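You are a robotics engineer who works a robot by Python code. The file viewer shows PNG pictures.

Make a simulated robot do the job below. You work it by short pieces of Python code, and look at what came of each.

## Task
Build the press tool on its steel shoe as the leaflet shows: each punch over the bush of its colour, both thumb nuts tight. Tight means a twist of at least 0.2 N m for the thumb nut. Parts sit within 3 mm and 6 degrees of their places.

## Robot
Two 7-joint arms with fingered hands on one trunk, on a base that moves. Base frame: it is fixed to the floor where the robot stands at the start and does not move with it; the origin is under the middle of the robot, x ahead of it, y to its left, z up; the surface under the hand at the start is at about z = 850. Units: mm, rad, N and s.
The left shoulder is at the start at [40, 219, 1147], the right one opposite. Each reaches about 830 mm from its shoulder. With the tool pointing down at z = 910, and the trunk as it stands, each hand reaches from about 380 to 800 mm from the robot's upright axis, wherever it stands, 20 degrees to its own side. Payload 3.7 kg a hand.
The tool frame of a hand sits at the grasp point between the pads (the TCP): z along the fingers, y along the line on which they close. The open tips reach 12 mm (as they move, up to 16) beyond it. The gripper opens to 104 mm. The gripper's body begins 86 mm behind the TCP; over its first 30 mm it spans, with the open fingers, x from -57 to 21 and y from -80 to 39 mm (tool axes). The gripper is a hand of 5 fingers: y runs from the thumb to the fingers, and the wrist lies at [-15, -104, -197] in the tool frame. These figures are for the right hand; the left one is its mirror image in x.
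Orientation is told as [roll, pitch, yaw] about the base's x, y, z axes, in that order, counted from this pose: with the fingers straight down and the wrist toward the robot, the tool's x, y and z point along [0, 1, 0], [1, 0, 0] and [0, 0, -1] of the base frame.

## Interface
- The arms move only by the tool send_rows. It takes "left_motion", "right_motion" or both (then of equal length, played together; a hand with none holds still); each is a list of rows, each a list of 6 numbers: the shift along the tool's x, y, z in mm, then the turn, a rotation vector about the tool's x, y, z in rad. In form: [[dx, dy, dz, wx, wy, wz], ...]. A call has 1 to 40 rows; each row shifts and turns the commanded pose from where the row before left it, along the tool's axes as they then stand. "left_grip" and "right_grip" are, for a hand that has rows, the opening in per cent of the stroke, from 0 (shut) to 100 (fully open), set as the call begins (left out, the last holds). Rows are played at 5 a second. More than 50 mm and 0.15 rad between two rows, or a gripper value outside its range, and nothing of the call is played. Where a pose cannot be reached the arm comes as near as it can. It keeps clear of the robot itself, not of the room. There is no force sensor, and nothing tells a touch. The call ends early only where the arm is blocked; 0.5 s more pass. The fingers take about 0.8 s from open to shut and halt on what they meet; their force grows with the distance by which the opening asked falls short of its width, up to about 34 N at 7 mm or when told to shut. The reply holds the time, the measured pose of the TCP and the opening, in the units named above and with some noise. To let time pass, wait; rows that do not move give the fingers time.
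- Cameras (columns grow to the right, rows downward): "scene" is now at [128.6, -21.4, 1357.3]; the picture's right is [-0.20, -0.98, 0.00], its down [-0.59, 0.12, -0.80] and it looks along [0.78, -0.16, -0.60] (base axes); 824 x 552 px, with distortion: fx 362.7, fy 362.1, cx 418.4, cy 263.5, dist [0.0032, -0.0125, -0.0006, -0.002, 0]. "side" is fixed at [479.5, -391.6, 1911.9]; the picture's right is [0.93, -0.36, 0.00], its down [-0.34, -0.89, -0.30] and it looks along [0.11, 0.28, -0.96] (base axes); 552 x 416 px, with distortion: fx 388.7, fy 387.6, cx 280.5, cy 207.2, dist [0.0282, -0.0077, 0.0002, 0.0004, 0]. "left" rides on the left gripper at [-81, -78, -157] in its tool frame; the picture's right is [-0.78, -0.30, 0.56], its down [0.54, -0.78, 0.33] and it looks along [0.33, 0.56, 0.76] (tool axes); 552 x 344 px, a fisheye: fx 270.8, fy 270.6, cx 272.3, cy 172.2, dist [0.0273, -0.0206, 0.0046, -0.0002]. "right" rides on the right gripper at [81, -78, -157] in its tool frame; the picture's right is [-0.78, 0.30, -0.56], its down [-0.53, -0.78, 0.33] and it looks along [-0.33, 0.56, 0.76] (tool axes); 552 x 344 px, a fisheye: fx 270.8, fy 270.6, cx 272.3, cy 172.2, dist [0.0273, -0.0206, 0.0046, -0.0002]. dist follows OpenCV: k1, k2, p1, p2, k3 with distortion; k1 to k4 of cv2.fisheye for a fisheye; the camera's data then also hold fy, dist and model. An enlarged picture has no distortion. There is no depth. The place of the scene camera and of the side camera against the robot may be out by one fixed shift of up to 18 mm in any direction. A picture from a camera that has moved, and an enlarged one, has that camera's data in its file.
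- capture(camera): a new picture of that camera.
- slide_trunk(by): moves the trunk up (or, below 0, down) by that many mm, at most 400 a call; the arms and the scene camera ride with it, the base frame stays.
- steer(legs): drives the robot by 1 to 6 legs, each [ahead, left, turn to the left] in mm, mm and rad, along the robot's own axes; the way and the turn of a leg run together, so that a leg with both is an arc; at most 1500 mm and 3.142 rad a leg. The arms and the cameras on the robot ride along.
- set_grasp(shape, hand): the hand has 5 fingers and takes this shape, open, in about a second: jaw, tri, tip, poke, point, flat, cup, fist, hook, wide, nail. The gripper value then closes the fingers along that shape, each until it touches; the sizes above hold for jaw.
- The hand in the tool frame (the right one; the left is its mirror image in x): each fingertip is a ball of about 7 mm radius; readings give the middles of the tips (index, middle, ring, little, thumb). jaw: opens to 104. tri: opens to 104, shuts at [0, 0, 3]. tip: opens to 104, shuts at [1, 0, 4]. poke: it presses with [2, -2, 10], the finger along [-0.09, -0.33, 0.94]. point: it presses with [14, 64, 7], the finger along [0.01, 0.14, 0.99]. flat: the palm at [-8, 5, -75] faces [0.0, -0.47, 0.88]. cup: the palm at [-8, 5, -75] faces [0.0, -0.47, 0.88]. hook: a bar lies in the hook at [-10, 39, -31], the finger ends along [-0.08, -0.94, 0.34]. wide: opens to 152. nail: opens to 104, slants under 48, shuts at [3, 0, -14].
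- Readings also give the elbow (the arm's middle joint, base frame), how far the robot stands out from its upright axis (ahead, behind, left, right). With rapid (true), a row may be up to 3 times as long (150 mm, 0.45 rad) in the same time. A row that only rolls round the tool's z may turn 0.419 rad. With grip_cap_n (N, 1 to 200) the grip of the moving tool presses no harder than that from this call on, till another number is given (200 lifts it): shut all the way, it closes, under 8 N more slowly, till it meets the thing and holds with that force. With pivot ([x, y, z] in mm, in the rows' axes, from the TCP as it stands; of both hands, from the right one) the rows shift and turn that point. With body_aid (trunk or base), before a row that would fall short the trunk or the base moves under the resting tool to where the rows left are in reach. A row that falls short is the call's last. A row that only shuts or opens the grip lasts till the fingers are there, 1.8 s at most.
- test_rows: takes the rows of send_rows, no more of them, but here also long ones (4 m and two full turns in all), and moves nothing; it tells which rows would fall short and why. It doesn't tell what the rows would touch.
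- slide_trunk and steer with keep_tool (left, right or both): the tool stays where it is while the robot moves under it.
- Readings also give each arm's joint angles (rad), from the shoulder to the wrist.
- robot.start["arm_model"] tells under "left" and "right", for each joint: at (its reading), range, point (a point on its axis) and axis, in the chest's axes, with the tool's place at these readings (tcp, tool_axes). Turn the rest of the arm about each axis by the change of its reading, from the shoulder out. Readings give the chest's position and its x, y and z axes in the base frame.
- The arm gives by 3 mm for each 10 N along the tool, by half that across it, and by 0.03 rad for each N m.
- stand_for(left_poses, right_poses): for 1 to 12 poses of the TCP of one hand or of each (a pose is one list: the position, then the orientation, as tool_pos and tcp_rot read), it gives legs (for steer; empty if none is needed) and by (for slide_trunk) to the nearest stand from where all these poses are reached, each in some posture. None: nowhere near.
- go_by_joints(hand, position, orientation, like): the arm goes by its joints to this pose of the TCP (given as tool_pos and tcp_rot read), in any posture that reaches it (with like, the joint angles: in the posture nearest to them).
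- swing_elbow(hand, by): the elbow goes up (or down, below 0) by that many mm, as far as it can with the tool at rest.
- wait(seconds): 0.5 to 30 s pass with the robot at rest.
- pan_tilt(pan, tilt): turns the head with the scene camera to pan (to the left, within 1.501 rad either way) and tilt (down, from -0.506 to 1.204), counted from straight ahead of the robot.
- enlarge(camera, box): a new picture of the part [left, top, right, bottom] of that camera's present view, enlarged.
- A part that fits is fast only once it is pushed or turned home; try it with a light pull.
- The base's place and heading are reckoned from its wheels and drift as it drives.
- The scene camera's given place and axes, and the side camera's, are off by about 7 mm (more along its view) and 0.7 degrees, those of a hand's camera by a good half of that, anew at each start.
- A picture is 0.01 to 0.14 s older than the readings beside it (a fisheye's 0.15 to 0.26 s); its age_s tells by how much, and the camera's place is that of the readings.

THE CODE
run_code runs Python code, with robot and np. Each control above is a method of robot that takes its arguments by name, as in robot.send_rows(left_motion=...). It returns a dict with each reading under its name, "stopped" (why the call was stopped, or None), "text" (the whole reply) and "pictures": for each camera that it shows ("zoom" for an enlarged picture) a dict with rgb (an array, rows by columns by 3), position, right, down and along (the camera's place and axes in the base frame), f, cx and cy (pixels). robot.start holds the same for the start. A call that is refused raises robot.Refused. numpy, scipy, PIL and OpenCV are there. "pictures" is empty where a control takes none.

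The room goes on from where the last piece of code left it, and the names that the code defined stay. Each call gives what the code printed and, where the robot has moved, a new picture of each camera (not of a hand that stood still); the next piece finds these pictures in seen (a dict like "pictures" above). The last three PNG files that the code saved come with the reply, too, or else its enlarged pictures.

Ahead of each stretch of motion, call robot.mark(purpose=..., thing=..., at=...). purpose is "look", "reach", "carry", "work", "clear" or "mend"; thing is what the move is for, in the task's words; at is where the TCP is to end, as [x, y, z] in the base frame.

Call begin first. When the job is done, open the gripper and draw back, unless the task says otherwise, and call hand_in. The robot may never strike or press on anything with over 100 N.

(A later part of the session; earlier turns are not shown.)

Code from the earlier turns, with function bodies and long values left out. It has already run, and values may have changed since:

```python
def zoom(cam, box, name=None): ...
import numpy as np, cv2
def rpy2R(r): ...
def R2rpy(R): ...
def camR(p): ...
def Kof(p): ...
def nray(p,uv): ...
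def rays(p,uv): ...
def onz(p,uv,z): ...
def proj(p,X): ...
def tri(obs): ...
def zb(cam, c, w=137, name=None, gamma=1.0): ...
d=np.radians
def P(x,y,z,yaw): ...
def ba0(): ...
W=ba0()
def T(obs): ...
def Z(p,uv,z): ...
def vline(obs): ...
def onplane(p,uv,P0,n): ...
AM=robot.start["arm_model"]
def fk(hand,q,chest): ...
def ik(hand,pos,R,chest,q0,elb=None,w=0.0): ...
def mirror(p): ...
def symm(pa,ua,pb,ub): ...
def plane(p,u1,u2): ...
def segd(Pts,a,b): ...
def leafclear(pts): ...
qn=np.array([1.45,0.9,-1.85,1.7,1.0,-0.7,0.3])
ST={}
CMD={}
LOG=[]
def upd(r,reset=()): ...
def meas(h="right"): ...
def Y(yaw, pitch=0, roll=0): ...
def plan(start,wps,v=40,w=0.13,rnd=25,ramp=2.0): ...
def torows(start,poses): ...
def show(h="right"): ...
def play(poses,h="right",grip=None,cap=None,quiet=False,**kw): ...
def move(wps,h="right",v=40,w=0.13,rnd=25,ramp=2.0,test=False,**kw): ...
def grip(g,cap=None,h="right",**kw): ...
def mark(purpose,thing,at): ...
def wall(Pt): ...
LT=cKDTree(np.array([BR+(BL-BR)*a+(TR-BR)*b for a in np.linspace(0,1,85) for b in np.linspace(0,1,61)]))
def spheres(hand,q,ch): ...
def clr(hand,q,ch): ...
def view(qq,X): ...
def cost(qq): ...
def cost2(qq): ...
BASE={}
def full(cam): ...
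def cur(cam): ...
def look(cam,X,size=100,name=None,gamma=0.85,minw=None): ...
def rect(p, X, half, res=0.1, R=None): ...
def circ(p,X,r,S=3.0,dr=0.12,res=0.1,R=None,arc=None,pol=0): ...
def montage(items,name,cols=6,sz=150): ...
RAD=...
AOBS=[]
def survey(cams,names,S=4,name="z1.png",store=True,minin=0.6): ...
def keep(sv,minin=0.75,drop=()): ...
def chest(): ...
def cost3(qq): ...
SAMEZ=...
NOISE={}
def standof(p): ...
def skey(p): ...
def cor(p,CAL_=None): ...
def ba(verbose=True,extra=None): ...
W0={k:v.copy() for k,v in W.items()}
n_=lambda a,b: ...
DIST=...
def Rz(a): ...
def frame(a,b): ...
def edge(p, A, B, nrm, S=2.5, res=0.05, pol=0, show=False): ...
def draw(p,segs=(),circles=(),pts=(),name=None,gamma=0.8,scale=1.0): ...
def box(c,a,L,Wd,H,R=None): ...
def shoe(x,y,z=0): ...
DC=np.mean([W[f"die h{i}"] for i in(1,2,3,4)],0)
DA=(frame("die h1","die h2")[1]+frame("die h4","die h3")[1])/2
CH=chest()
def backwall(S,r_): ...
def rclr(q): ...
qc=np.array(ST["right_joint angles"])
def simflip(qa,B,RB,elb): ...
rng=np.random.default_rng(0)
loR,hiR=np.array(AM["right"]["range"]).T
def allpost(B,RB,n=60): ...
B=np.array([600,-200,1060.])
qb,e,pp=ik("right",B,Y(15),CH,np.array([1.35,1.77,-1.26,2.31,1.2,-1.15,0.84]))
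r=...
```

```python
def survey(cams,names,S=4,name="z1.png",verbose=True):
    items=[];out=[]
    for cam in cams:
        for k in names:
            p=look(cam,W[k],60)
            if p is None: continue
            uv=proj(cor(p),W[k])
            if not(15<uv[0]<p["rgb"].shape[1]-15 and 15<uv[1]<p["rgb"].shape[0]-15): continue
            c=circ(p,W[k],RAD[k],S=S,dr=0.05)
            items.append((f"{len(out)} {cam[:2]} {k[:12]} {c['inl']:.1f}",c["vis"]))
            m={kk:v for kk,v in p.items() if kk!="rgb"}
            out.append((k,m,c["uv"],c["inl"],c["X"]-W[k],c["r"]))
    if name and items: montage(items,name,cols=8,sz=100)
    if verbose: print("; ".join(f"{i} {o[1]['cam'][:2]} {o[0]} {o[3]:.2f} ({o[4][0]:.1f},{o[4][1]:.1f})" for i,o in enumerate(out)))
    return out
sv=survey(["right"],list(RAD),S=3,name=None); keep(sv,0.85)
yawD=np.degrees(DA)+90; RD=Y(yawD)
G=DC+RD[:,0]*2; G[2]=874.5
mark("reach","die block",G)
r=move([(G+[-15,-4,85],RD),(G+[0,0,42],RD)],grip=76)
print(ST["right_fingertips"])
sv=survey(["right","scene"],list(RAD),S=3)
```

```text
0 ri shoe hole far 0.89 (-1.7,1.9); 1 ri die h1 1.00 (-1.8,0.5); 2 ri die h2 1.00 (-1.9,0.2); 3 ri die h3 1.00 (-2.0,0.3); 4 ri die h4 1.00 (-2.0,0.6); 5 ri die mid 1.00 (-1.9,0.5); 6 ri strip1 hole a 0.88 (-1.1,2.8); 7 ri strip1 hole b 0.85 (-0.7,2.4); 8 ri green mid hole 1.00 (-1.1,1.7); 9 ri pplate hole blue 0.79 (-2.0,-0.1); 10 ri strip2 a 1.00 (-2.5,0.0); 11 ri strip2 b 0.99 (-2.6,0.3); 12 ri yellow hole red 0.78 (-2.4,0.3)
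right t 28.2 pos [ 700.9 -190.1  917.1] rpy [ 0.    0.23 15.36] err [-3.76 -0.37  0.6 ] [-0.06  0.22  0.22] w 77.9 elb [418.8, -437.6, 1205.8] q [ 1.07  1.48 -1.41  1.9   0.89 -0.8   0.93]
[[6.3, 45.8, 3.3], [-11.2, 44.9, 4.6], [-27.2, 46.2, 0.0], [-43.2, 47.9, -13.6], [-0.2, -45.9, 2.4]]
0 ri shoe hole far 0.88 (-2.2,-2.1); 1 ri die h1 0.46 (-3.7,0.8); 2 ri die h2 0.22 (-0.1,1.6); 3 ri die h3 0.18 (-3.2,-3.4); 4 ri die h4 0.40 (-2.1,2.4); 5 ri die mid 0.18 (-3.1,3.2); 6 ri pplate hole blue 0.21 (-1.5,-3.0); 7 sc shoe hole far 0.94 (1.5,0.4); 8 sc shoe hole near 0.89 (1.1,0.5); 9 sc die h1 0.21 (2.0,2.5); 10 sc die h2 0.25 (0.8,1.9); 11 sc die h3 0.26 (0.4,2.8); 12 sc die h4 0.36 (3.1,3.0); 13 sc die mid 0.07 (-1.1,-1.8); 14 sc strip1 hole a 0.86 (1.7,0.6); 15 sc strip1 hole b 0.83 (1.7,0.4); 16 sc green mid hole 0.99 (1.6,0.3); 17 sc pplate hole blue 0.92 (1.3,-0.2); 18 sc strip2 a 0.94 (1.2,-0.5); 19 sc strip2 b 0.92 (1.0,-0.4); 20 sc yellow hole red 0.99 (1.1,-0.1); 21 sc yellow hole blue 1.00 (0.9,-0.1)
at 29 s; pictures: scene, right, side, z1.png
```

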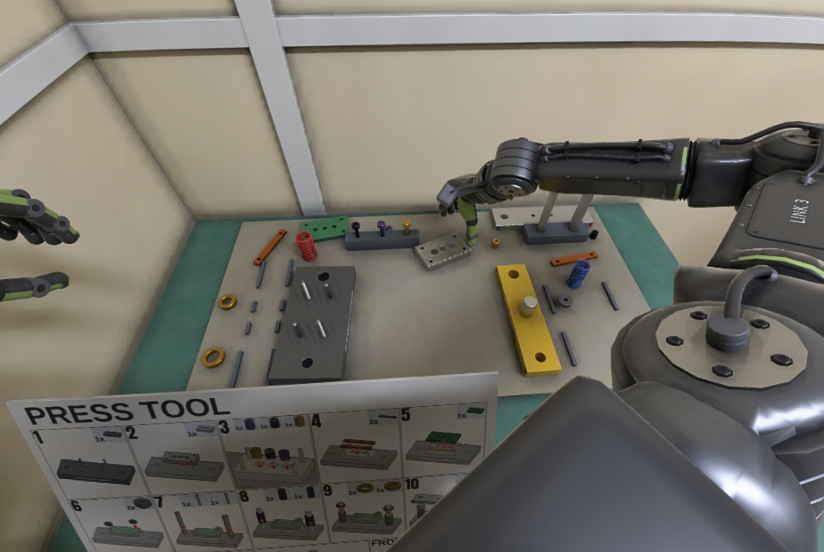

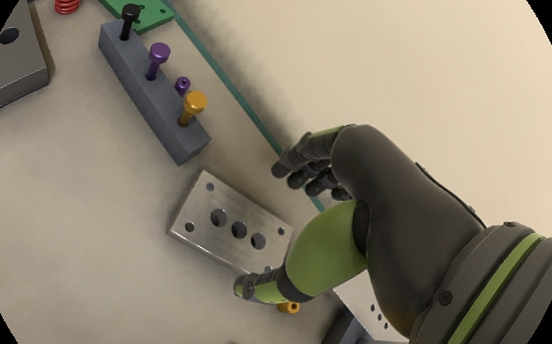

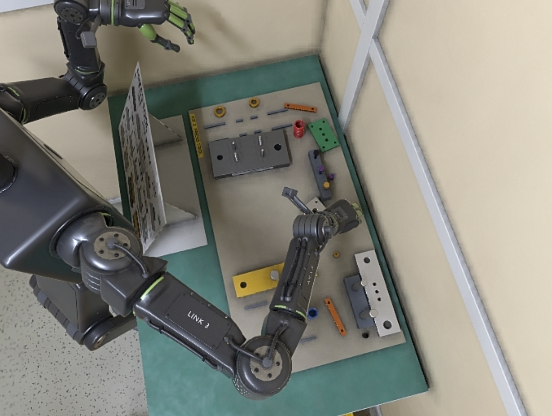

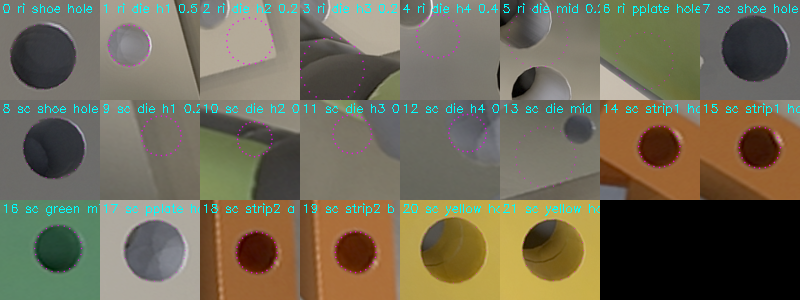

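```python
BASE.clear()
p1=look("scene",DC,170); p2=look("right",DC,150); p3=look("side",DC,200)
draw(p1,box(DC,DA,100,58,16),name="z1.png"); draw(p2,box(DC,DA,100,58,16),name="z2.png",scale=1.4); draw(p3,box(DC,DA,100,58,16),name="z3.png",scale=1.4)
print(LOG[-1]["text"])
```

```text
clock: 28.2
left_tool_pos: [490.4, 277.5, 1162.4]
left_tcp_rot: [-0.164, -0.518, -0.131]
left_grip_width: 27.9
left_shape: jaw
left_fingertips: [[-6.3, 20.1, 3.7], [10.6, 20.7, 2.7], [26.7, 20.5, 0.0], [41.9, 23.0, -11.6], [0.5, -20.7, 2.7]]
left_joint angles: [0.719, 0.222, -0.134, 2.218, 0.817, -1.635, 0.18]
left_elbow: [202.8, 368.4, 1008.9]
right_tool_pos: [700.9, -190.1, 917.1]
right_tcp_rot: [0.0, 0.004, 0.268]
right_grip_width: 77.9
right_shape: jaw
right_fingertips: [[6.3, 45.8, 3.3], [-11.2, 44.9, 4.6], [-27.2, 46.2, 0.0], [-43.2, 47.9, -13.6], [-0.2, -45.9, 2.4]]
right_joint angles: [1.068, 1.477, -1.408, 1.904, 0.885, -0.801, 0.927]
right_elbow: [418.8, -437.6, 1205.8]
right joints allow a turn about the tool's z of: [2.443, -3.316]
trunk travel left (down, up): [-465.0, 7.0]
robot x, y, heading: [103.3, 0.6, 0.463]
stands out: [526.0, 294.0, 343.0, 598.0]
chest position: [102.5, -2.2, 1226.9]
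chest axes: [[0.8933, 0.4494, -0.0019], [-0.4494, 0.8933, 0.0015], [0.0024, -0.0005, 1.0]]
head pan, tilt: [-0.658, 0.88]
at 29 s; pictures: z1.png, z2.png, z3.png
```

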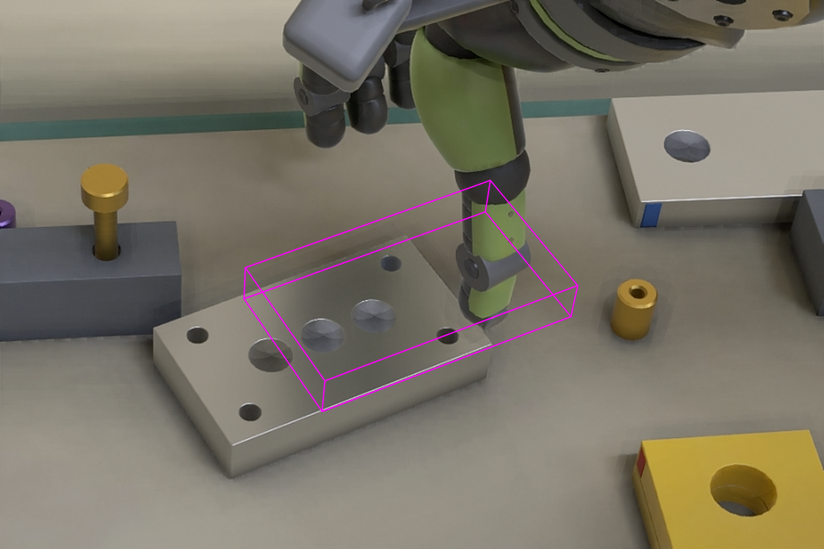

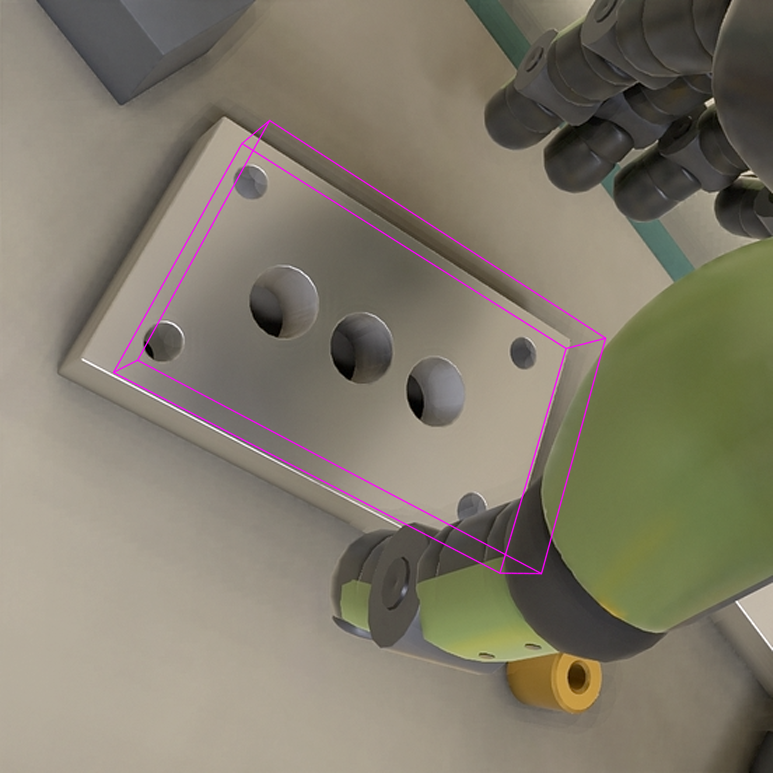

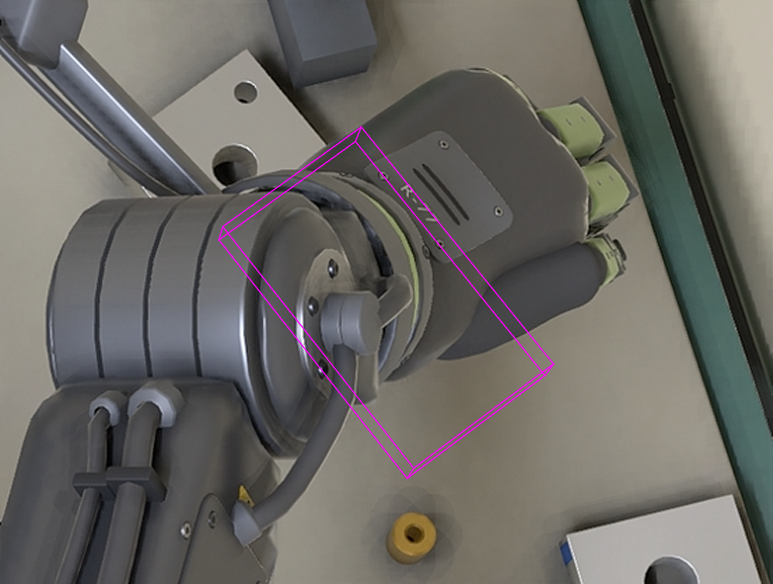

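```python
r=upd(robot.wait(seconds=0.5)); show()
p1=look("scene",DC+[-25,35,0],170); p2=look("right",DC+[-25,35,0],150)
draw(p1,box(DC,DA,100,58,16),name="z1.png"); draw(p2,box(DC,DA,100,58,16),name="z2.png",scale=1.4)
print(p1["age_s"],p2["age_s"])
```

```text
right t 29.1 pos [ 700.9 -190.1  917. ] rpy [ 0.    0.11 15.24] err [-3.76 -0.37  0.5 ] [-0.03  0.11  0.11] w 77.9 elb [412.6, -439.9, 1208.1] q [ 1.07  1.48 -1.41  1.9   0.88 -0.8   0.93]
0.096 0.209
at 29 s; pictures: scene, side, z1.png, z2.png
```

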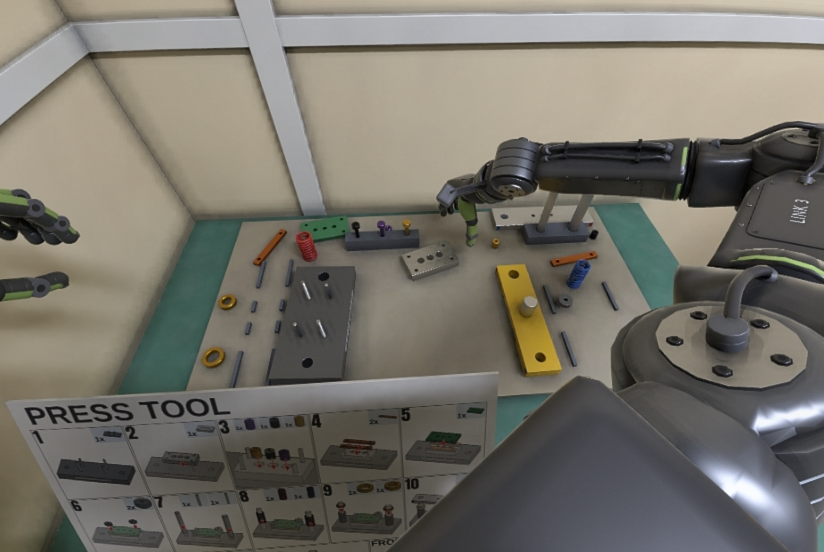

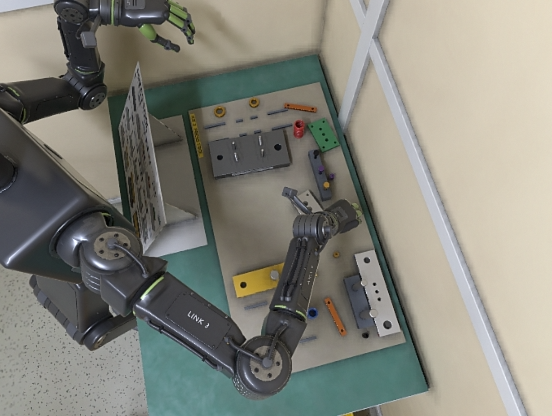

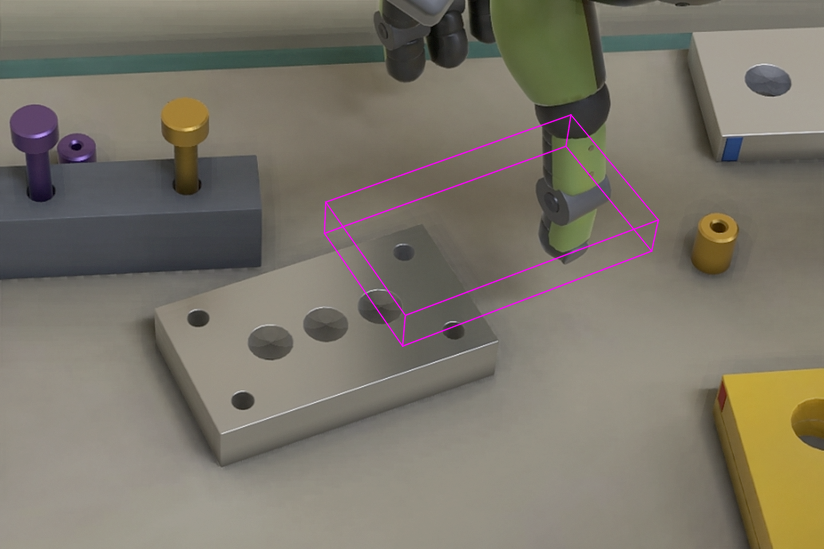

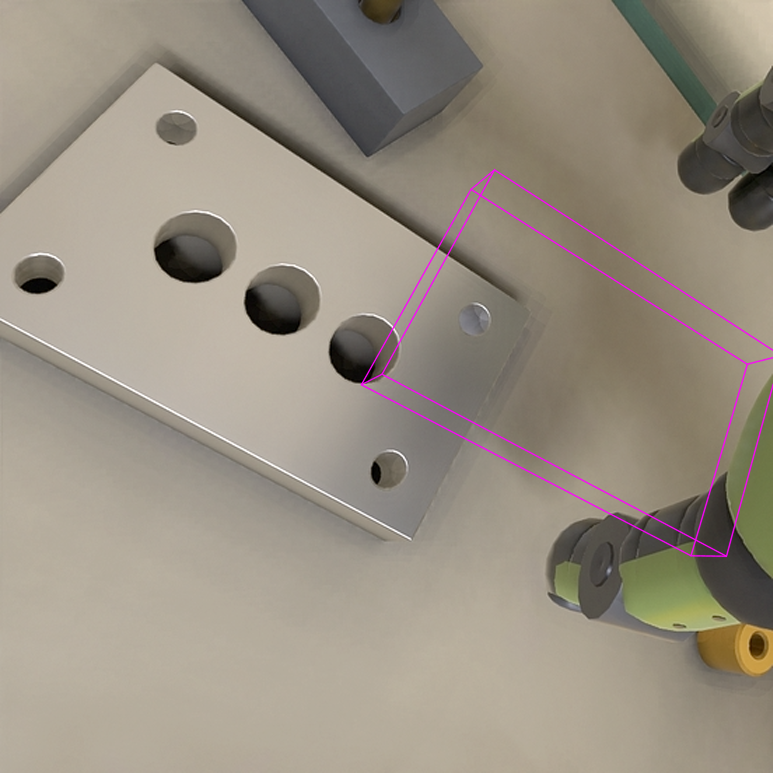

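```python
def sync(h="right"): CMD[h]=meas(h)
def meta(p): return {kk:v for kk,v in p.items() if kk!="rgb"}
keep(sv[7:9]+sv[14:],0.85)
AOBS[:]=[((k.replace("die","olddie")),m,uv) for k,m,uv in AOBS]
for k in list(W):
    if k.startswith("die"): W["old"+k]=W[k].copy()
SAMEZ[0]=["olddie h1","olddie h2","olddie h3","olddie h4","olddie mid","die h1","die h2","die h3","die h4","die mid"]
DIST+= [("olddie h1","olddie h2",76),("olddie h4","olddie h3",76)]
for k,uv in {"die h1":(198,318),"die h2":(403,252),"die h3":(454,330),"die h4":(243,400),"die mid":(325,324)}.items(): W[k]=Z(p1,uv,877.67)
sv=survey(["right","scene"],["die h1","die h2","die h3","die h4","die mid","green mid hole","shoe hole far","yellow hole red"],S=4)
ps=look("scene",[725,-40,890],170,"z2.png"); pr=look("right",[715,-80,885],110,"z3.png")
```

```text
0 ri die h1 1.00 (-3.9,-1.2); 1 ri die h2 0.82 (-4.0,-1.3); 2 ri die h3 1.00 (-3.8,-0.5); 3 ri die h4 1.00 (-3.8,-0.9); 4 ri die mid 0.86 (-3.9,-1.0); 5 ri shoe hole far 0.86 (-2.3,-1.5); 6 sc die h1 1.00 (-0.2,0.1); 7 sc die h2 0.99 (-0.3,-0.1); 8 sc die h3 0.97 (-0.2,0.3); 9 sc die h4 1.00 (-0.3,0.3); 10 sc die mid 0.99 (-0.3,-0.0); 11 sc green mid hole 1.00 (1.7,0.2); 12 sc shoe hole far 0.96 (1.5,0.4); 13 sc yellow hole red 0.94 (1.1,-0.1)
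at 29 s; pictures: z1.png, z2.png, z3.png
```

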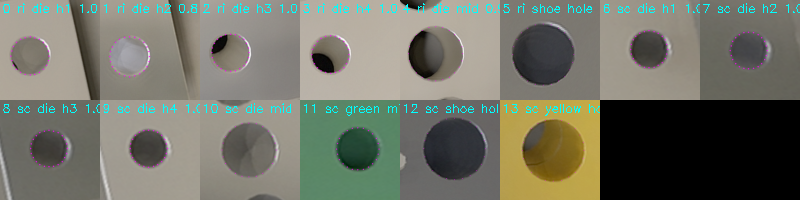

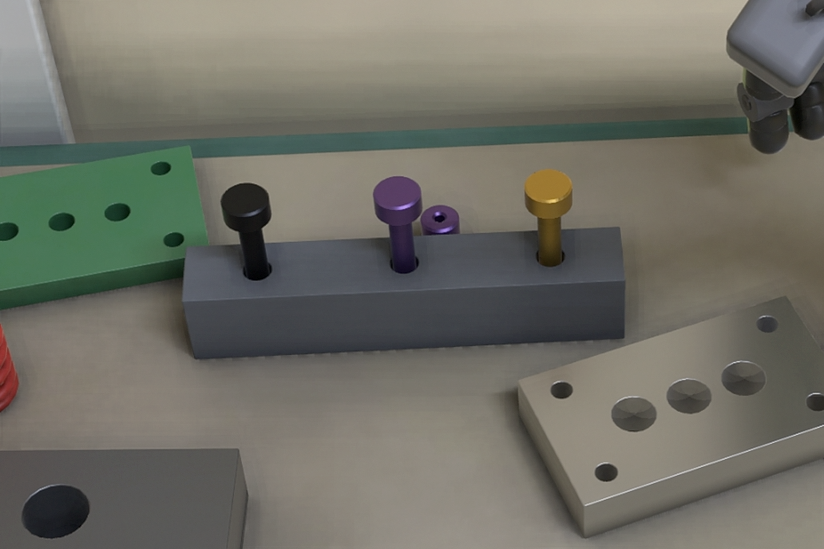

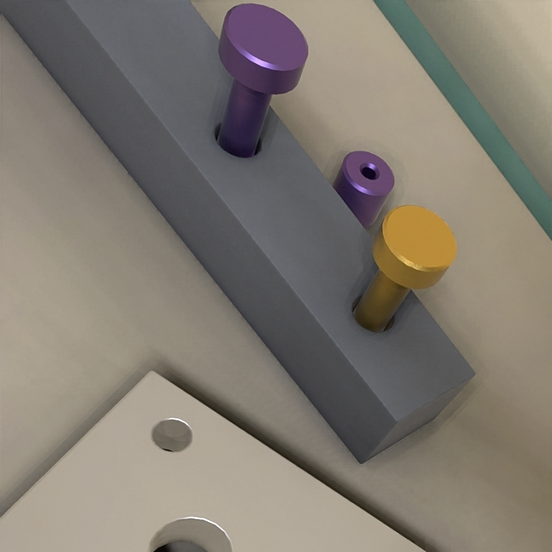

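```python
keep(sv,0.8)
for k in ("black punch","purple punch","gold punch","purple bush","gold bush"): W[k]=W0[k]+[4.5,0,0]
RAD.update({"black punch":7.6,"purple punch":7.6,"gold punch":7.6,"purple bush":6.4,"gold bush":6.4})
DIST+=[("die h1","die h2",76),("die h4","die h3",76)]
ba(verbose=False)
for k,a,b in [("purple punch",(398,192),(263,35)),("gold punch",(548,185),(419,238)),("purple bush",(440,218),(369,173))]:
    W[k],e=T([(ps,a),(pr,b)]); print(k,W[k],e)
print("stand corner top",T([(ps,(623,280)),(pr,(396,420))]),"bottom",T([(ps,(625,337)),(pr,(362,463))]),"back top",T([(ps,(620,228)),(pr,(475,373))]))
DC=np.mean([W[f"die h{i}"] for i in(1,2,3,4)],0); DA=(frame("die h1","die h2")[1]+frame("die h4","die h3")[1])/2; print("die",DC,np.degrees(DA))
SH,SA=frame("shoe hole near","shoe hole far"); print("shoe",SH,np.degrees(SA))
for k,v in NOISE.items():
    if k[0]!="side": print(k[0],k[1],v*[1,1,1,1000,1000,1000])
```

```text
scene [  0.23  -6.12 -10.79  -0.96   6.58  -0.08] +- [0.87 0.98 0.9  0.97 1.36 1.27]
side [-4.99  9.55 -0.22  7.21  0.09  7.76] +- [2.14 1.56 1.18 1.51 2.08 1.93]
left [-0.13  1.57  7.    5.23  0.83  2.82] +- [0.98 0.75 0.86 1.69 1.9  1.27]
right [ 0.78 -1.55 -0.69 -3.02  1.59 -5.71] +- [0.9  0.99 0.95 1.14 1.17 1.37]
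cost 67.86060510130288 n 161 rms mm 0.10824671924844745 noise rms [0.12 0.12 0.3  0.72 0.76 0.56]
purple punch [727.36 -41.94 924.12] [0.2 0.2]
gold punch [721.97 -91.17 923.37] [0.25 0.25]
purple bush [760.42 -57.8  876.75] [0.08 0.08]
stand corner top (array([ 707.04, -113.72,  888.91]), array([0.13, 0.13])) bottom (array([ 706.82, -114.31,  860.21]), array([0.17, 0.17])) back top (array([ 731.94, -117.3 ,  888.93]), array([0.26, 0.26]))
die [ 662.01 -127.02  877.05] -77.9829461796397
shoe [563.92  94.93 884.22] -10.32877138760178
left (np.float64(256.8), np.float64(-8.3), np.float64(1272.2)) [-0.12  0.12  0.1  -0.78 -1.06  0.06]
left (np.float64(333.4), np.float64(242.7), np.float64(1271.7)) [ 0.13 -0.    0.07 -0.11  1.02 -0.13]
left (np.float64(385.4), np.float64(293.8), np.float64(1108.5)) [-0.03 -0.09 -0.01  0.24 -0.05 -0.39]
left (np.float64(397.8), np.float64(251.3), np.float64(1231.0)) [ 0.03 -0.01 -0.1   0.86  0.13  0.58]
right (np.float64(407.2), np.float64(-269.1), np.float64(1410.9)) [ 0.22  0.06 -0.39  0.55  0.17  0.34]
right (np.float64(466.4), np.float64(-147.8), np.float64(1411.9)) [-0.05 -0.    0.33  0.33  0.69 -0.56]
right (np.float64(467.0), np.float64(-146.6), np.float64(1332.2)) [ 0.21  0.07 -0.43 -0.62  0.65 -1.15]
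right (np.float64(585.5), np.float64(75.9), np.float64(1412.0)) [-0.21 -0.03 -0.2  -0.84 -1.68  1.28]
scene (np.float64(68.6), np.float64(-126.6), np.float64(1431.1)) [ 0.05 -0.08  0.02  0.86  0.56  0.18]
scene (np.float64(127.3), np.float64(-4.8), np.float64(1350.6)) [-0.09 -0.22  0.02  1.02 -0.74 -0.31]
scene (np.float64(128.6), np.float64(-5.7), np.float64(1430.2)) [-0.13 -0.17 -0.3   0.79 -0.51 -0.29]
scene (np.float64(213.8), np.float64(-9.9), np.float64(1413.0)) [ 0.06  0.16  0.12 -0.85  0.18  0.17]
right (np.float64(503.9), np.float64(-139.9), np.float64(1216.4)) [-0.12  0.11  0.9  -0.45  1.22 -0.82]
right (np.float64(604.3), np.float64(-131.7), np.float64(1072.2)) [-0.05 -0.23 -0.21  0.91 -0.97  0.67]
scene (np.float64(213.4), np.float64(-11.4), np.float64(1412.9)) [ 0.07  0.19  0.1  -0.86  0.27  0.15]
scene (np.float64(213.4), np.float64(-11.4), np.float64(1412.9)) [ 0.04  0.11  0.03 -0.98  0.34  0.1 ]
at 29 s; pictures: none, as the robot has not moved
```

```python
ZM=861.0
yawD=np.degrees(DA)+180; RD=Y(yawD)
G=DC+RD[:,0]*3; G[2]=874
mark("reach","die block",G)
r=upd(robot.set_grasp(shape="wide",hand="right")); print(ST["right_fingertips"],ST["right_grip_width"]); sync()
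r=move([(np.array([688,-172,950]),Y(35)),(G+[-2,0,76],RD),(G+[0,0,42],RD)],grip=79,rnd=15)
print(ST["right_fingertips"])
sv=survey(["right"],["die h1","die h2","die h3","die h4","die mid","gold punch","purple punch","shoe hole far"],S=4)
```

```text
[[5.8, 82.0, -13.8], [-11.0, 79.5, -11.4], [-28.1, 79.6, -14.6], [-45.0, 74.8, -33.8], [-0.6, -83.0, -14.2]] 150.0
right t 33.4 pos [ 661.4 -126.3  915.7] rpy [  0.11  -0.17 102.04] err [ 2.32  1.34 -0.3 ] [0.14 0.15 0.03] w 119.9 elb [461.8, -395.3, 1176.8] q [ 1.11  1.25 -1.33  1.49  2.08 -1.11 -1.3 ]
[[5.8, 67.7, -2.7], [-11.4, 66.7, -0.8], [-27.0, 67.8, -5.0], [-42.5, 65.7, -25.0], [-0.2, -66.8, -2.9]]
0 ri die h1 0.93 (-1.6,-1.5); 1 ri die h2 1.00 (-1.9,0.1); 2 ri die h3 0.54 (-1.3,0.5); 3 ri die h4 0.89 (-0.8,-1.4); 4 ri die mid 0.76 (-1.4,-0.7); 5 ri gold punch 0.18 (1.3,3.8); 6 ri purple punch 0.31 (2.9,-3.9); 7 ri shoe hole far 0.28 (-1.0,-4.9)
at 33 s; pictures: scene, right, side, z1.png
```

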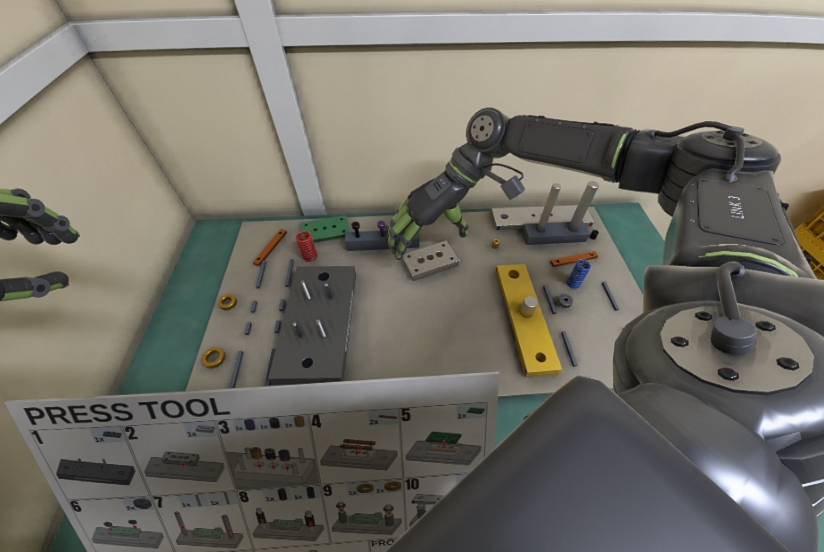

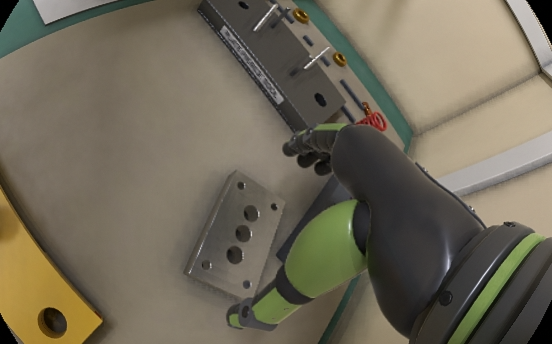

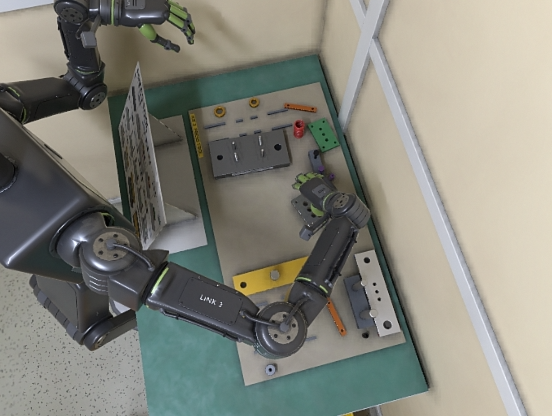

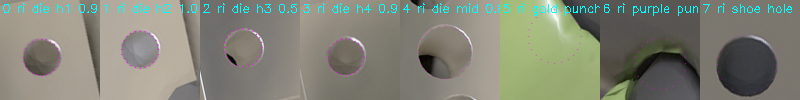

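```python
r=upd(robot.wait(seconds=0.5)); show()
sv=survey(["right"],["die h1","die h2","die h3","die h4","die mid","shoe hole far"],S=6)
sv2=survey(["scene"],["die h1","die h2","die h3","die h4","die mid","shoe hole far","shoe hole near","yellow hole red"],S=4,name=None)
p=look("scene",meas()[0]+[0,0,20],200); 
def tips(h="right"):
    p_,R_=meas(h); return np.array([p_+R_@np.array(t) for t in ST[h+"_fingertips"]])
def balls(p,h="right"):
    q=cor(p); out=[]
    for X in tips(h):
        v=X-q["position"]; v/=np.linalg.norm(v); a=np.cross(v,[0,0,1.]); a/=np.linalg.norm(a); out.append((X,7,np.c_[a,np.cross(v,a),v]))
    return out
draw(p,circles=balls(p),name="z2.png"); p=look("right",meas()[0],190); draw(p,circles=balls(p),name="z3.png",scale=1.5)
```

```text
right t 33.9 pos [ 661.5 -126.   915.9] rpy [  0.06  -0.17 101.93] err [ 2.42  1.64 -0.1 ] [ 0.16  0.09 -0.09] w 119.9 elb [461.8, -396.0, 1177.4] q [ 1.11  1.25 -1.33  1.49  2.08 -1.11 -1.3 ]
0 ri die h1 0.90 (-0.5,1.1); 1 ri die h2 0.94 (-0.4,1.3); 2 ri die h3 0.58 (-0.4,1.6); 3 ri die h4 0.92 (-0.4,1.1); 4 ri die mid 0.78 (-0.4,1.1); 5 ri shoe hole far 0.78 (-0.4,0.3)
0 sc die h1 0.99 (1.2,0.1); 1 sc die h2 0.92 (1.3,-0.0); 2 sc die h3 0.96 (1.1,-0.1); 3 sc die h4 1.00 (1.0,-0.0); 4 sc die mid 0.97 (1.2,-0.1); 5 sc shoe hole far 0.90 (1.1,0.2); 6 sc shoe hole near 0.92 (0.8,0.2); 7 sc yellow hole red 0.92 (1.1,-0.3)
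at 34 s; pictures: scene, side, z1.png, z2.png, z3.png
```

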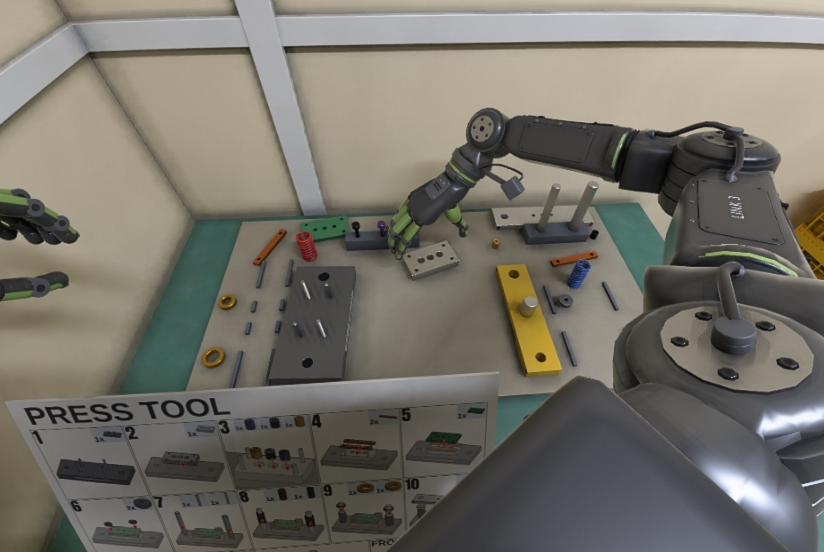

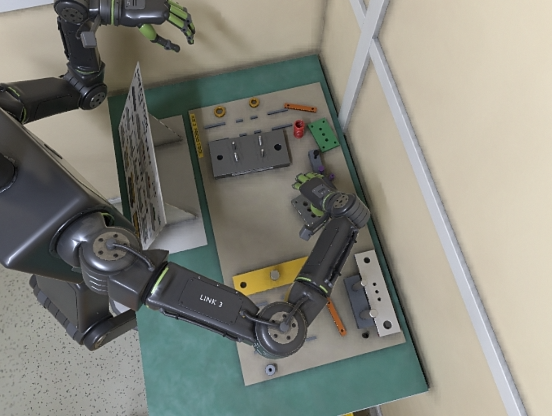

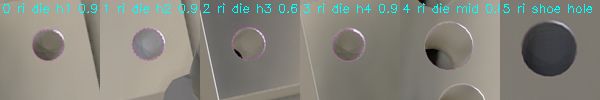

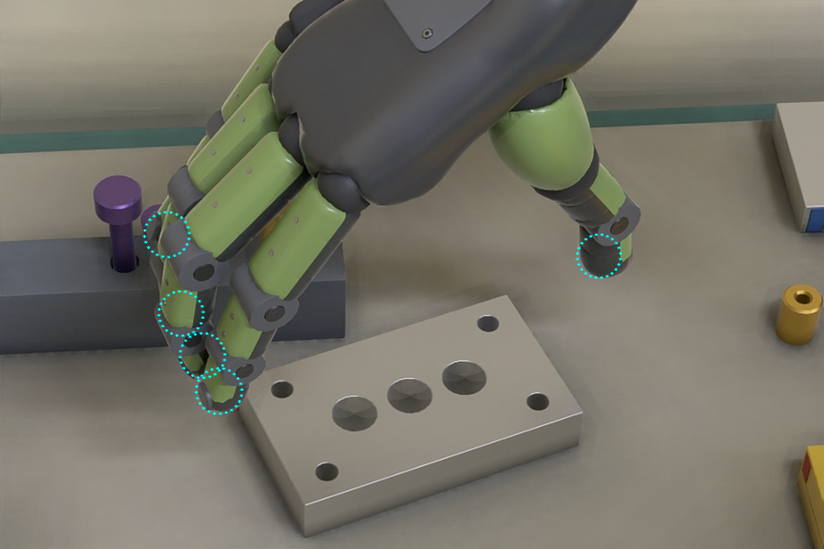

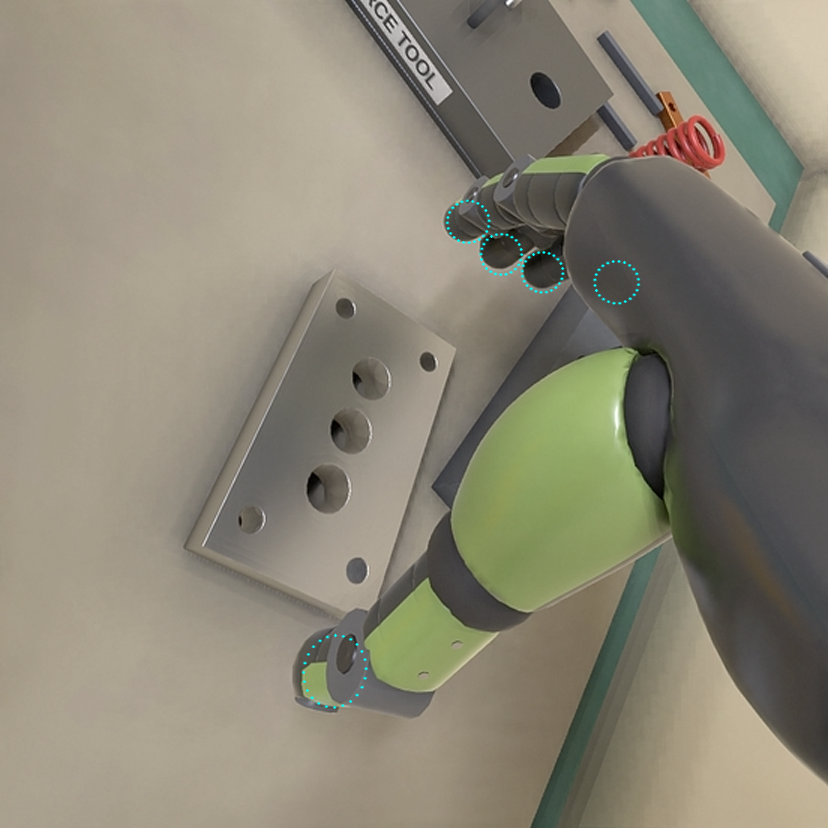

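```python
AOBS[:]=[o for o in AOBS if not((o[1]["cam"]=="right" and abs(o[1]["t"]-26.4)<.2) or (o[1]["cam"]=="left" and abs(o[1]["t"]-15.2)<.2))]
keep(sv,0.75); keep(sv2,0.85); ba(verbose=False)
def refr():
    global SH,SA,ZM
    SH,SA=frame("shoe hole near","shoe hole far"); ZM=W["strip2 a"][2]-6; print("shoe",SH,np.degrees(SA),"mat",ZM)
refr()
DC=np.mean([W[f"die h{i}"] for i in(1,2,3,4)],0); DA=(frame("die h1","die h2")[1]+frame("die h4","die h3")[1])/2; print("die",DC,np.degrees(DA))
def go(wps,dwell=2,h="right",resync=True,v=40,w=0.13,rnd=25,ramp=2.0,**kw):
    if resync: sync(h)
    poses=plan(CMD[h],wps,v,w,rnd,ramp); poses+= [poses[-1]]*dwell
    return play(poses,h,**kw)
yawD=np.degrees(DA)+180; RD=Y(yawD)
G=DC+RD[:,0]*3; G[2]=ZM+12.5
r=go([(G+[0,0,20],RD),(G,RD)],v=15,dwell=1,grip=76)
print(ST["right_fingertips"])
p=look("scene",G,170); draw(p,circles=balls(p),name="z2.png"); p=look("right",G,170); draw(p,circles=balls(p),name="z3.png",scale=1.5)
```

```text
scene [ -0.03  -5.27 -10.96  -0.37   6.68  -0.2 ] +- [0.72 0.9  0.83 0.92 1.13 1.13]
side [-6.33  8.68 -0.22  6.56  0.87  7.44] +- [2.02 1.34 1.14 1.51 2.08 1.73]
left [0.28 1.58 6.54 5.27 0.32 3.66] +- [0.91 0.79 0.86 1.7  1.93 1.92]
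right [ 0.13 -1.24 -1.67 -2.42  2.37 -5.55] +- [0.65 0.53 0.84 1.09 0.95 1.25]
cost 53.552413424006424 n 160 rms mm 0.09735083462511274 noise rms [0.11 0.14 0.19 0.73 0.59 0.51]
shoe [563.46  95.13 884.28] -10.315113887750705 mat 861.2669786139264
die [ 661.47 -126.71  877.22] -77.97909745569166
right t 35.3 pos [ 657.7 -125.1  872.3] rpy [  0.11  -0.17 101.93] err [-0.83  2.24 -1.47] [ 0.14  0.15 -0.09] w 116.0 elb [467.4, -390.6, 1162.9] q [ 1.02  1.22 -1.34  1.44  2.09 -1.03 -1.37]
[[6.0, 63.8, 0.4], [-10.8, 64.6, -0.2], [-27.0, 64.9, -2.8], [-42.5, 61.5, -22.1], [-0.4, -65.2, -2.6]]
at 35 s; pictures: scene, right, side, z2.png, z3.png
```

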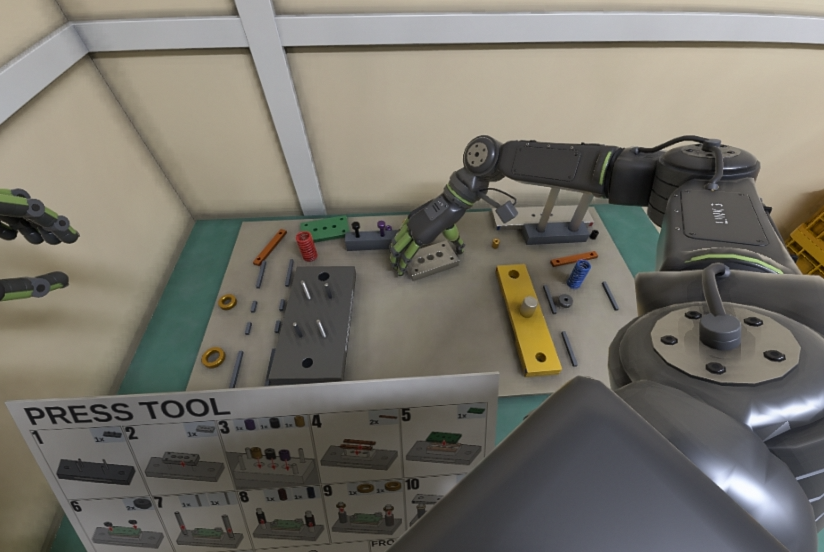

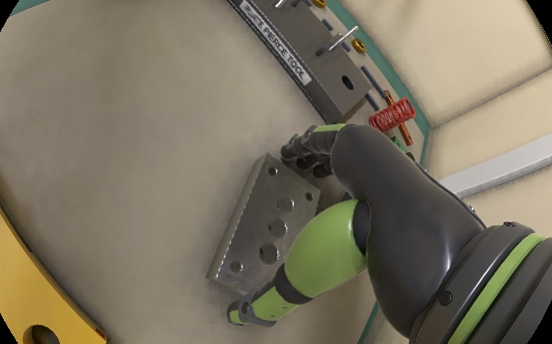

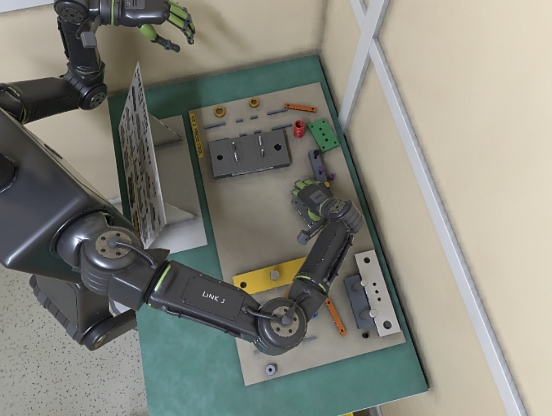

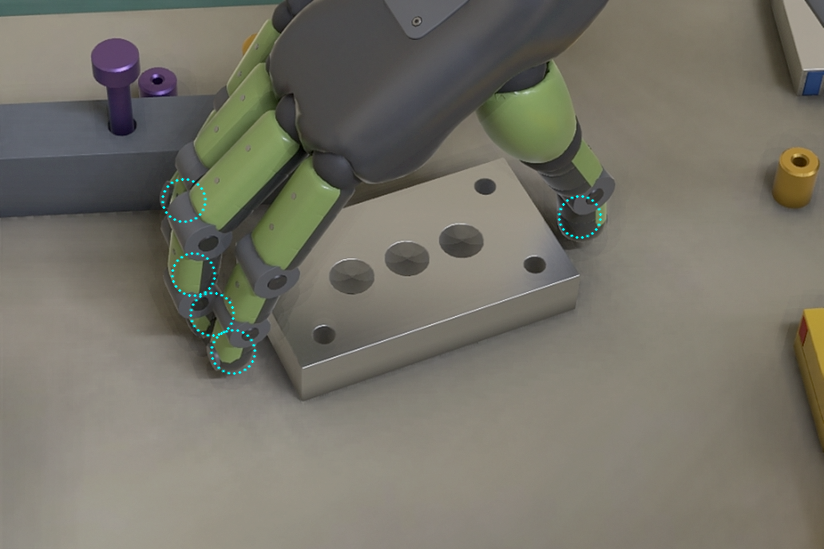

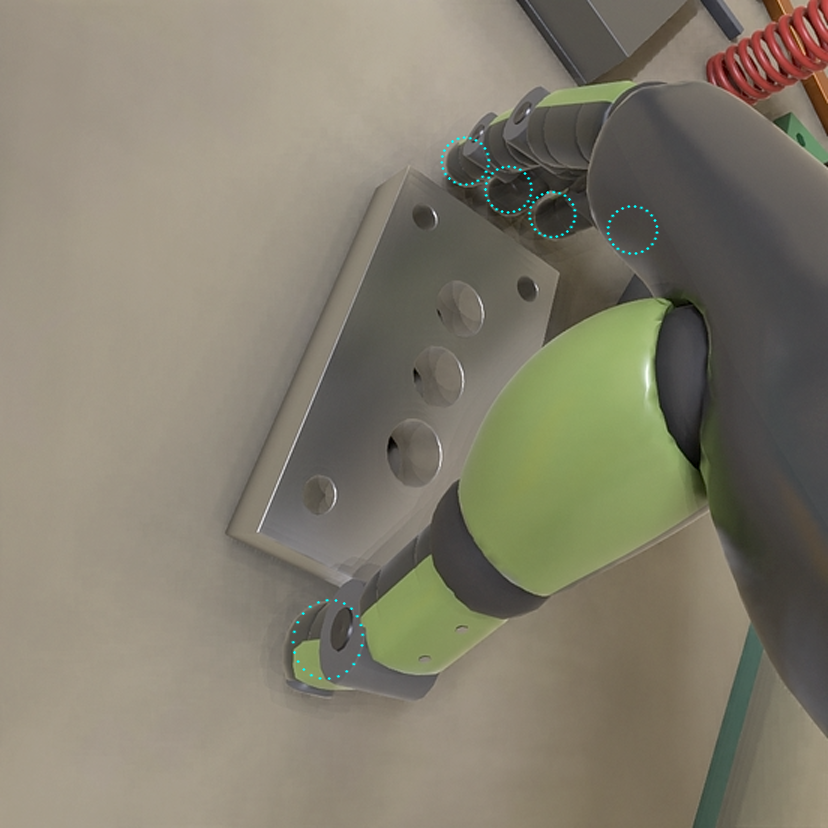

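```python
mark("reach","die block",G)
r=go([(G,RD)],v=15,dwell=2,grip=58)
print(ST["right_fingertips"])
GP=meas()
mark("carry","die block",shoe(0,0,75))
r=go([(G+[0,0,25],RD)],v=15,dwell=2)
print(ST["right_fingertips"])
p=look("scene",meas()[0],170); draw(p,circles=balls(p),name="z2.png"); p=look("right",meas()[0],170); draw(p,circles=balls(p),name="z3.png",scale=1.5)
```

```text
right t 36.4 pos [ 657.8 -128.6  873.6] rpy [ -0.23   0.29 102.56] err [-0.73 -1.26 -0.17] [-0.23 -0.28  0.54] w 89.3 elb [466.4, -388.2, 1164.1] q [ 1.02  1.22 -1.34  1.44  2.08 -1.04 -1.37]
[[6.7, 54.5, 3.0], [-11.1, 54.3, 3.6], [-27.4, 53.7, 0.0], [-42.4, 49.1, -15.0], [0.1, -55.1, 1.8]]
right t 38.1 pos [ 659.5 -129.8  899.7] rpy [  0.11  -0.4  101.64] err [ 0.97 -2.46  0.93] [ 0.37  0.19 -0.38] w 87.6 elb [463.0, -394.9, 1171.2] q [ 1.06  1.24 -1.31  1.48  2.08 -1.08 -1.32]
[[6.1, 50.9, 3.5], [-11.7, 51.0, 4.3], [-28.0, 50.6, 0.0], [-42.8, 50.3, -15.8], [-0.1, -52.4, 2.9]]
at 38 s; pictures: scene, right, side, z2.png, z3.png
```

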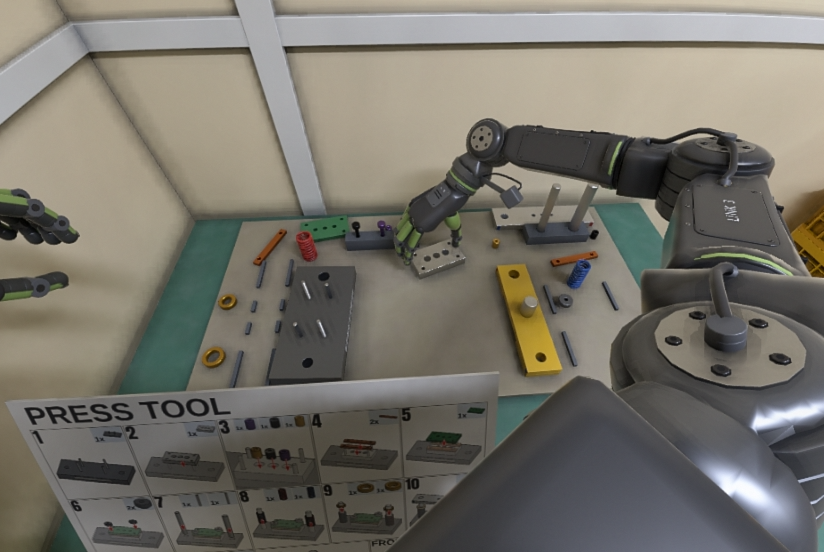

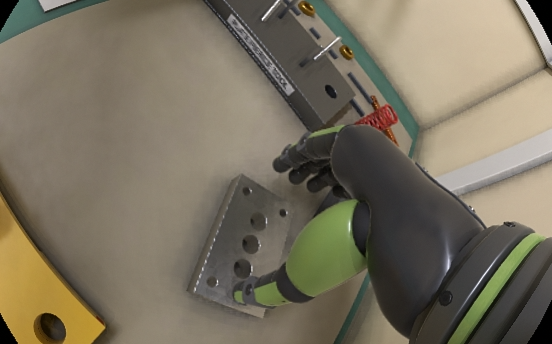

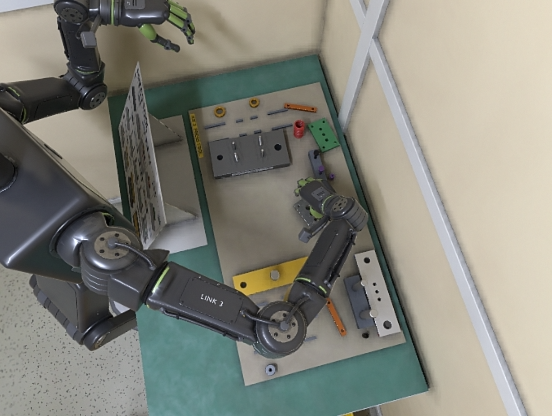

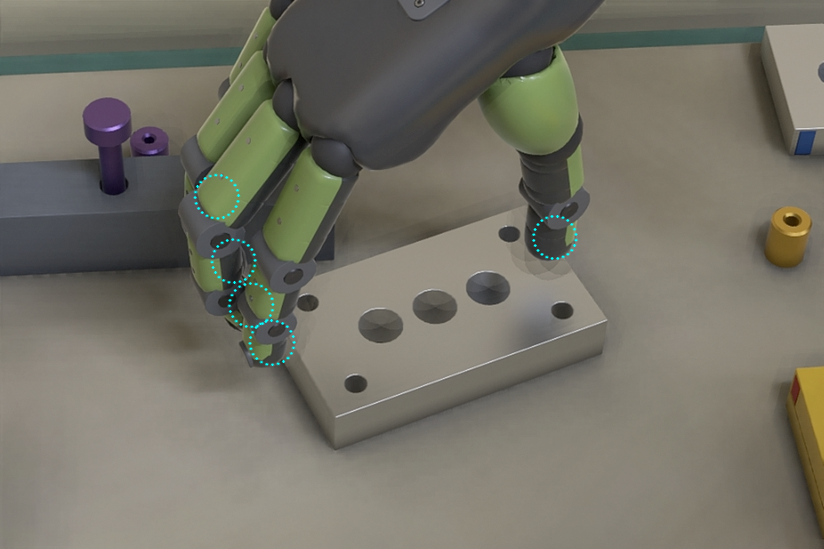

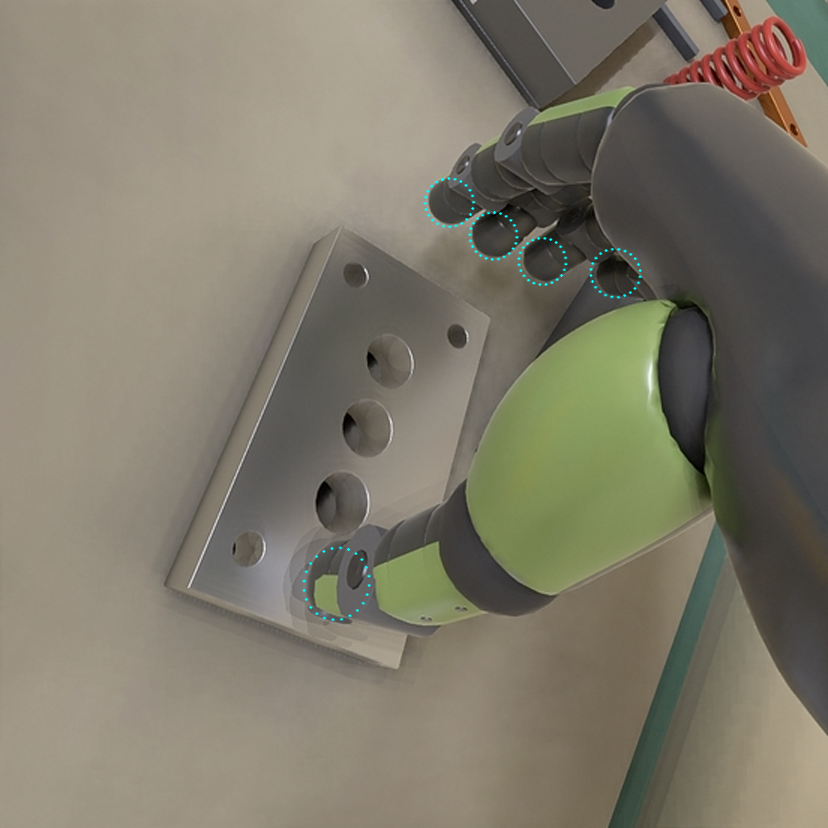

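```python
def fitplate(p,c,a,holes,S=3,R=None,minin=0.5):
    # holes: (x,y,r) in the plate's frame; gives the plate's centre and yaw on the level c[2]
    A=[];Bq=[];items=[]
    for x,y,r_ in holes:
        X=c+Rz(a)@[x,y,0]; pp=p if isinstance(p,dict) else look(p,X,50)
        if pp is None: continue
        o=circ(pp,X,r_,S=S,dr=0.04); items.append((f"{o['inl']:.2f}",o["vis"]))
        if o["inl"]>=minin: A.append([x,y]); Bq.append(o["X"][:2])
    A,Bq=np.array(A),np.array(Bq); a0,b0=A.mean(0),Bq.mean(0); H=(A-a0).T@(Bq-b0)
    ang=np.arctan2(H[0,1]-H[1,0],H[0,0]+H[1,1]); R2=Rz(ang)[:2,:2]; cc=b0-R2@a0
    sc=np.sqrt(((Bq-b0)**2).sum()/((A-a0)**2).sum())
    print("fit n",len(A),"c",cc,"yaw",round(np.degrees(ang),2),"scale",round(sc,4),"res",np.linalg.norm(A@R2.T+cc-Bq,axis=1))
    return np.r_[cc,c[2]],ang,items
DIEH=[(38,19,3.65),(38,-19,3.65),(-38,19,3.65),(-38,-19,3.65),(0,0,7.35),(20,0,7.35),(-20,0,7.35)]
ps=look("scene",meas()[0],170)
g=Z(ps,[(434,306),(356,383),(562,310)],DC[2]); a0=np.arctan2(*(g[2]-g[1])[[1,0]]); print(g[0],np.degrees(a0))
c1,a1,it=fitplate("scene",g[0],a0,DIEH)
c2,a2,it=fitplate("right",g[0],a0,DIEH)
print("stand corner in die frame",Rz(a2).T@(np.array([706.5,-113.6,889])-c2))
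```

```text
[ 664.25 -139.74  877.22] -76.67928861302329
fit n 7 c [ 663.96 -139.78] yaw -76.68 scale 0.9985 res [0.07 0.03 0.11 0.03 0.07 0.08 0.11]
fit n 6 c [ 665.28 -141.19] yaw -76.63 scale 0.9965 res [0.12 0.31 0.16 0.04 0.05 0.21]
stand corner in die frame [-17.31  46.48  11.78]
at 38 s; pictures: 359_zoom.png, 360_zoom.png, 361_zoom.png
```

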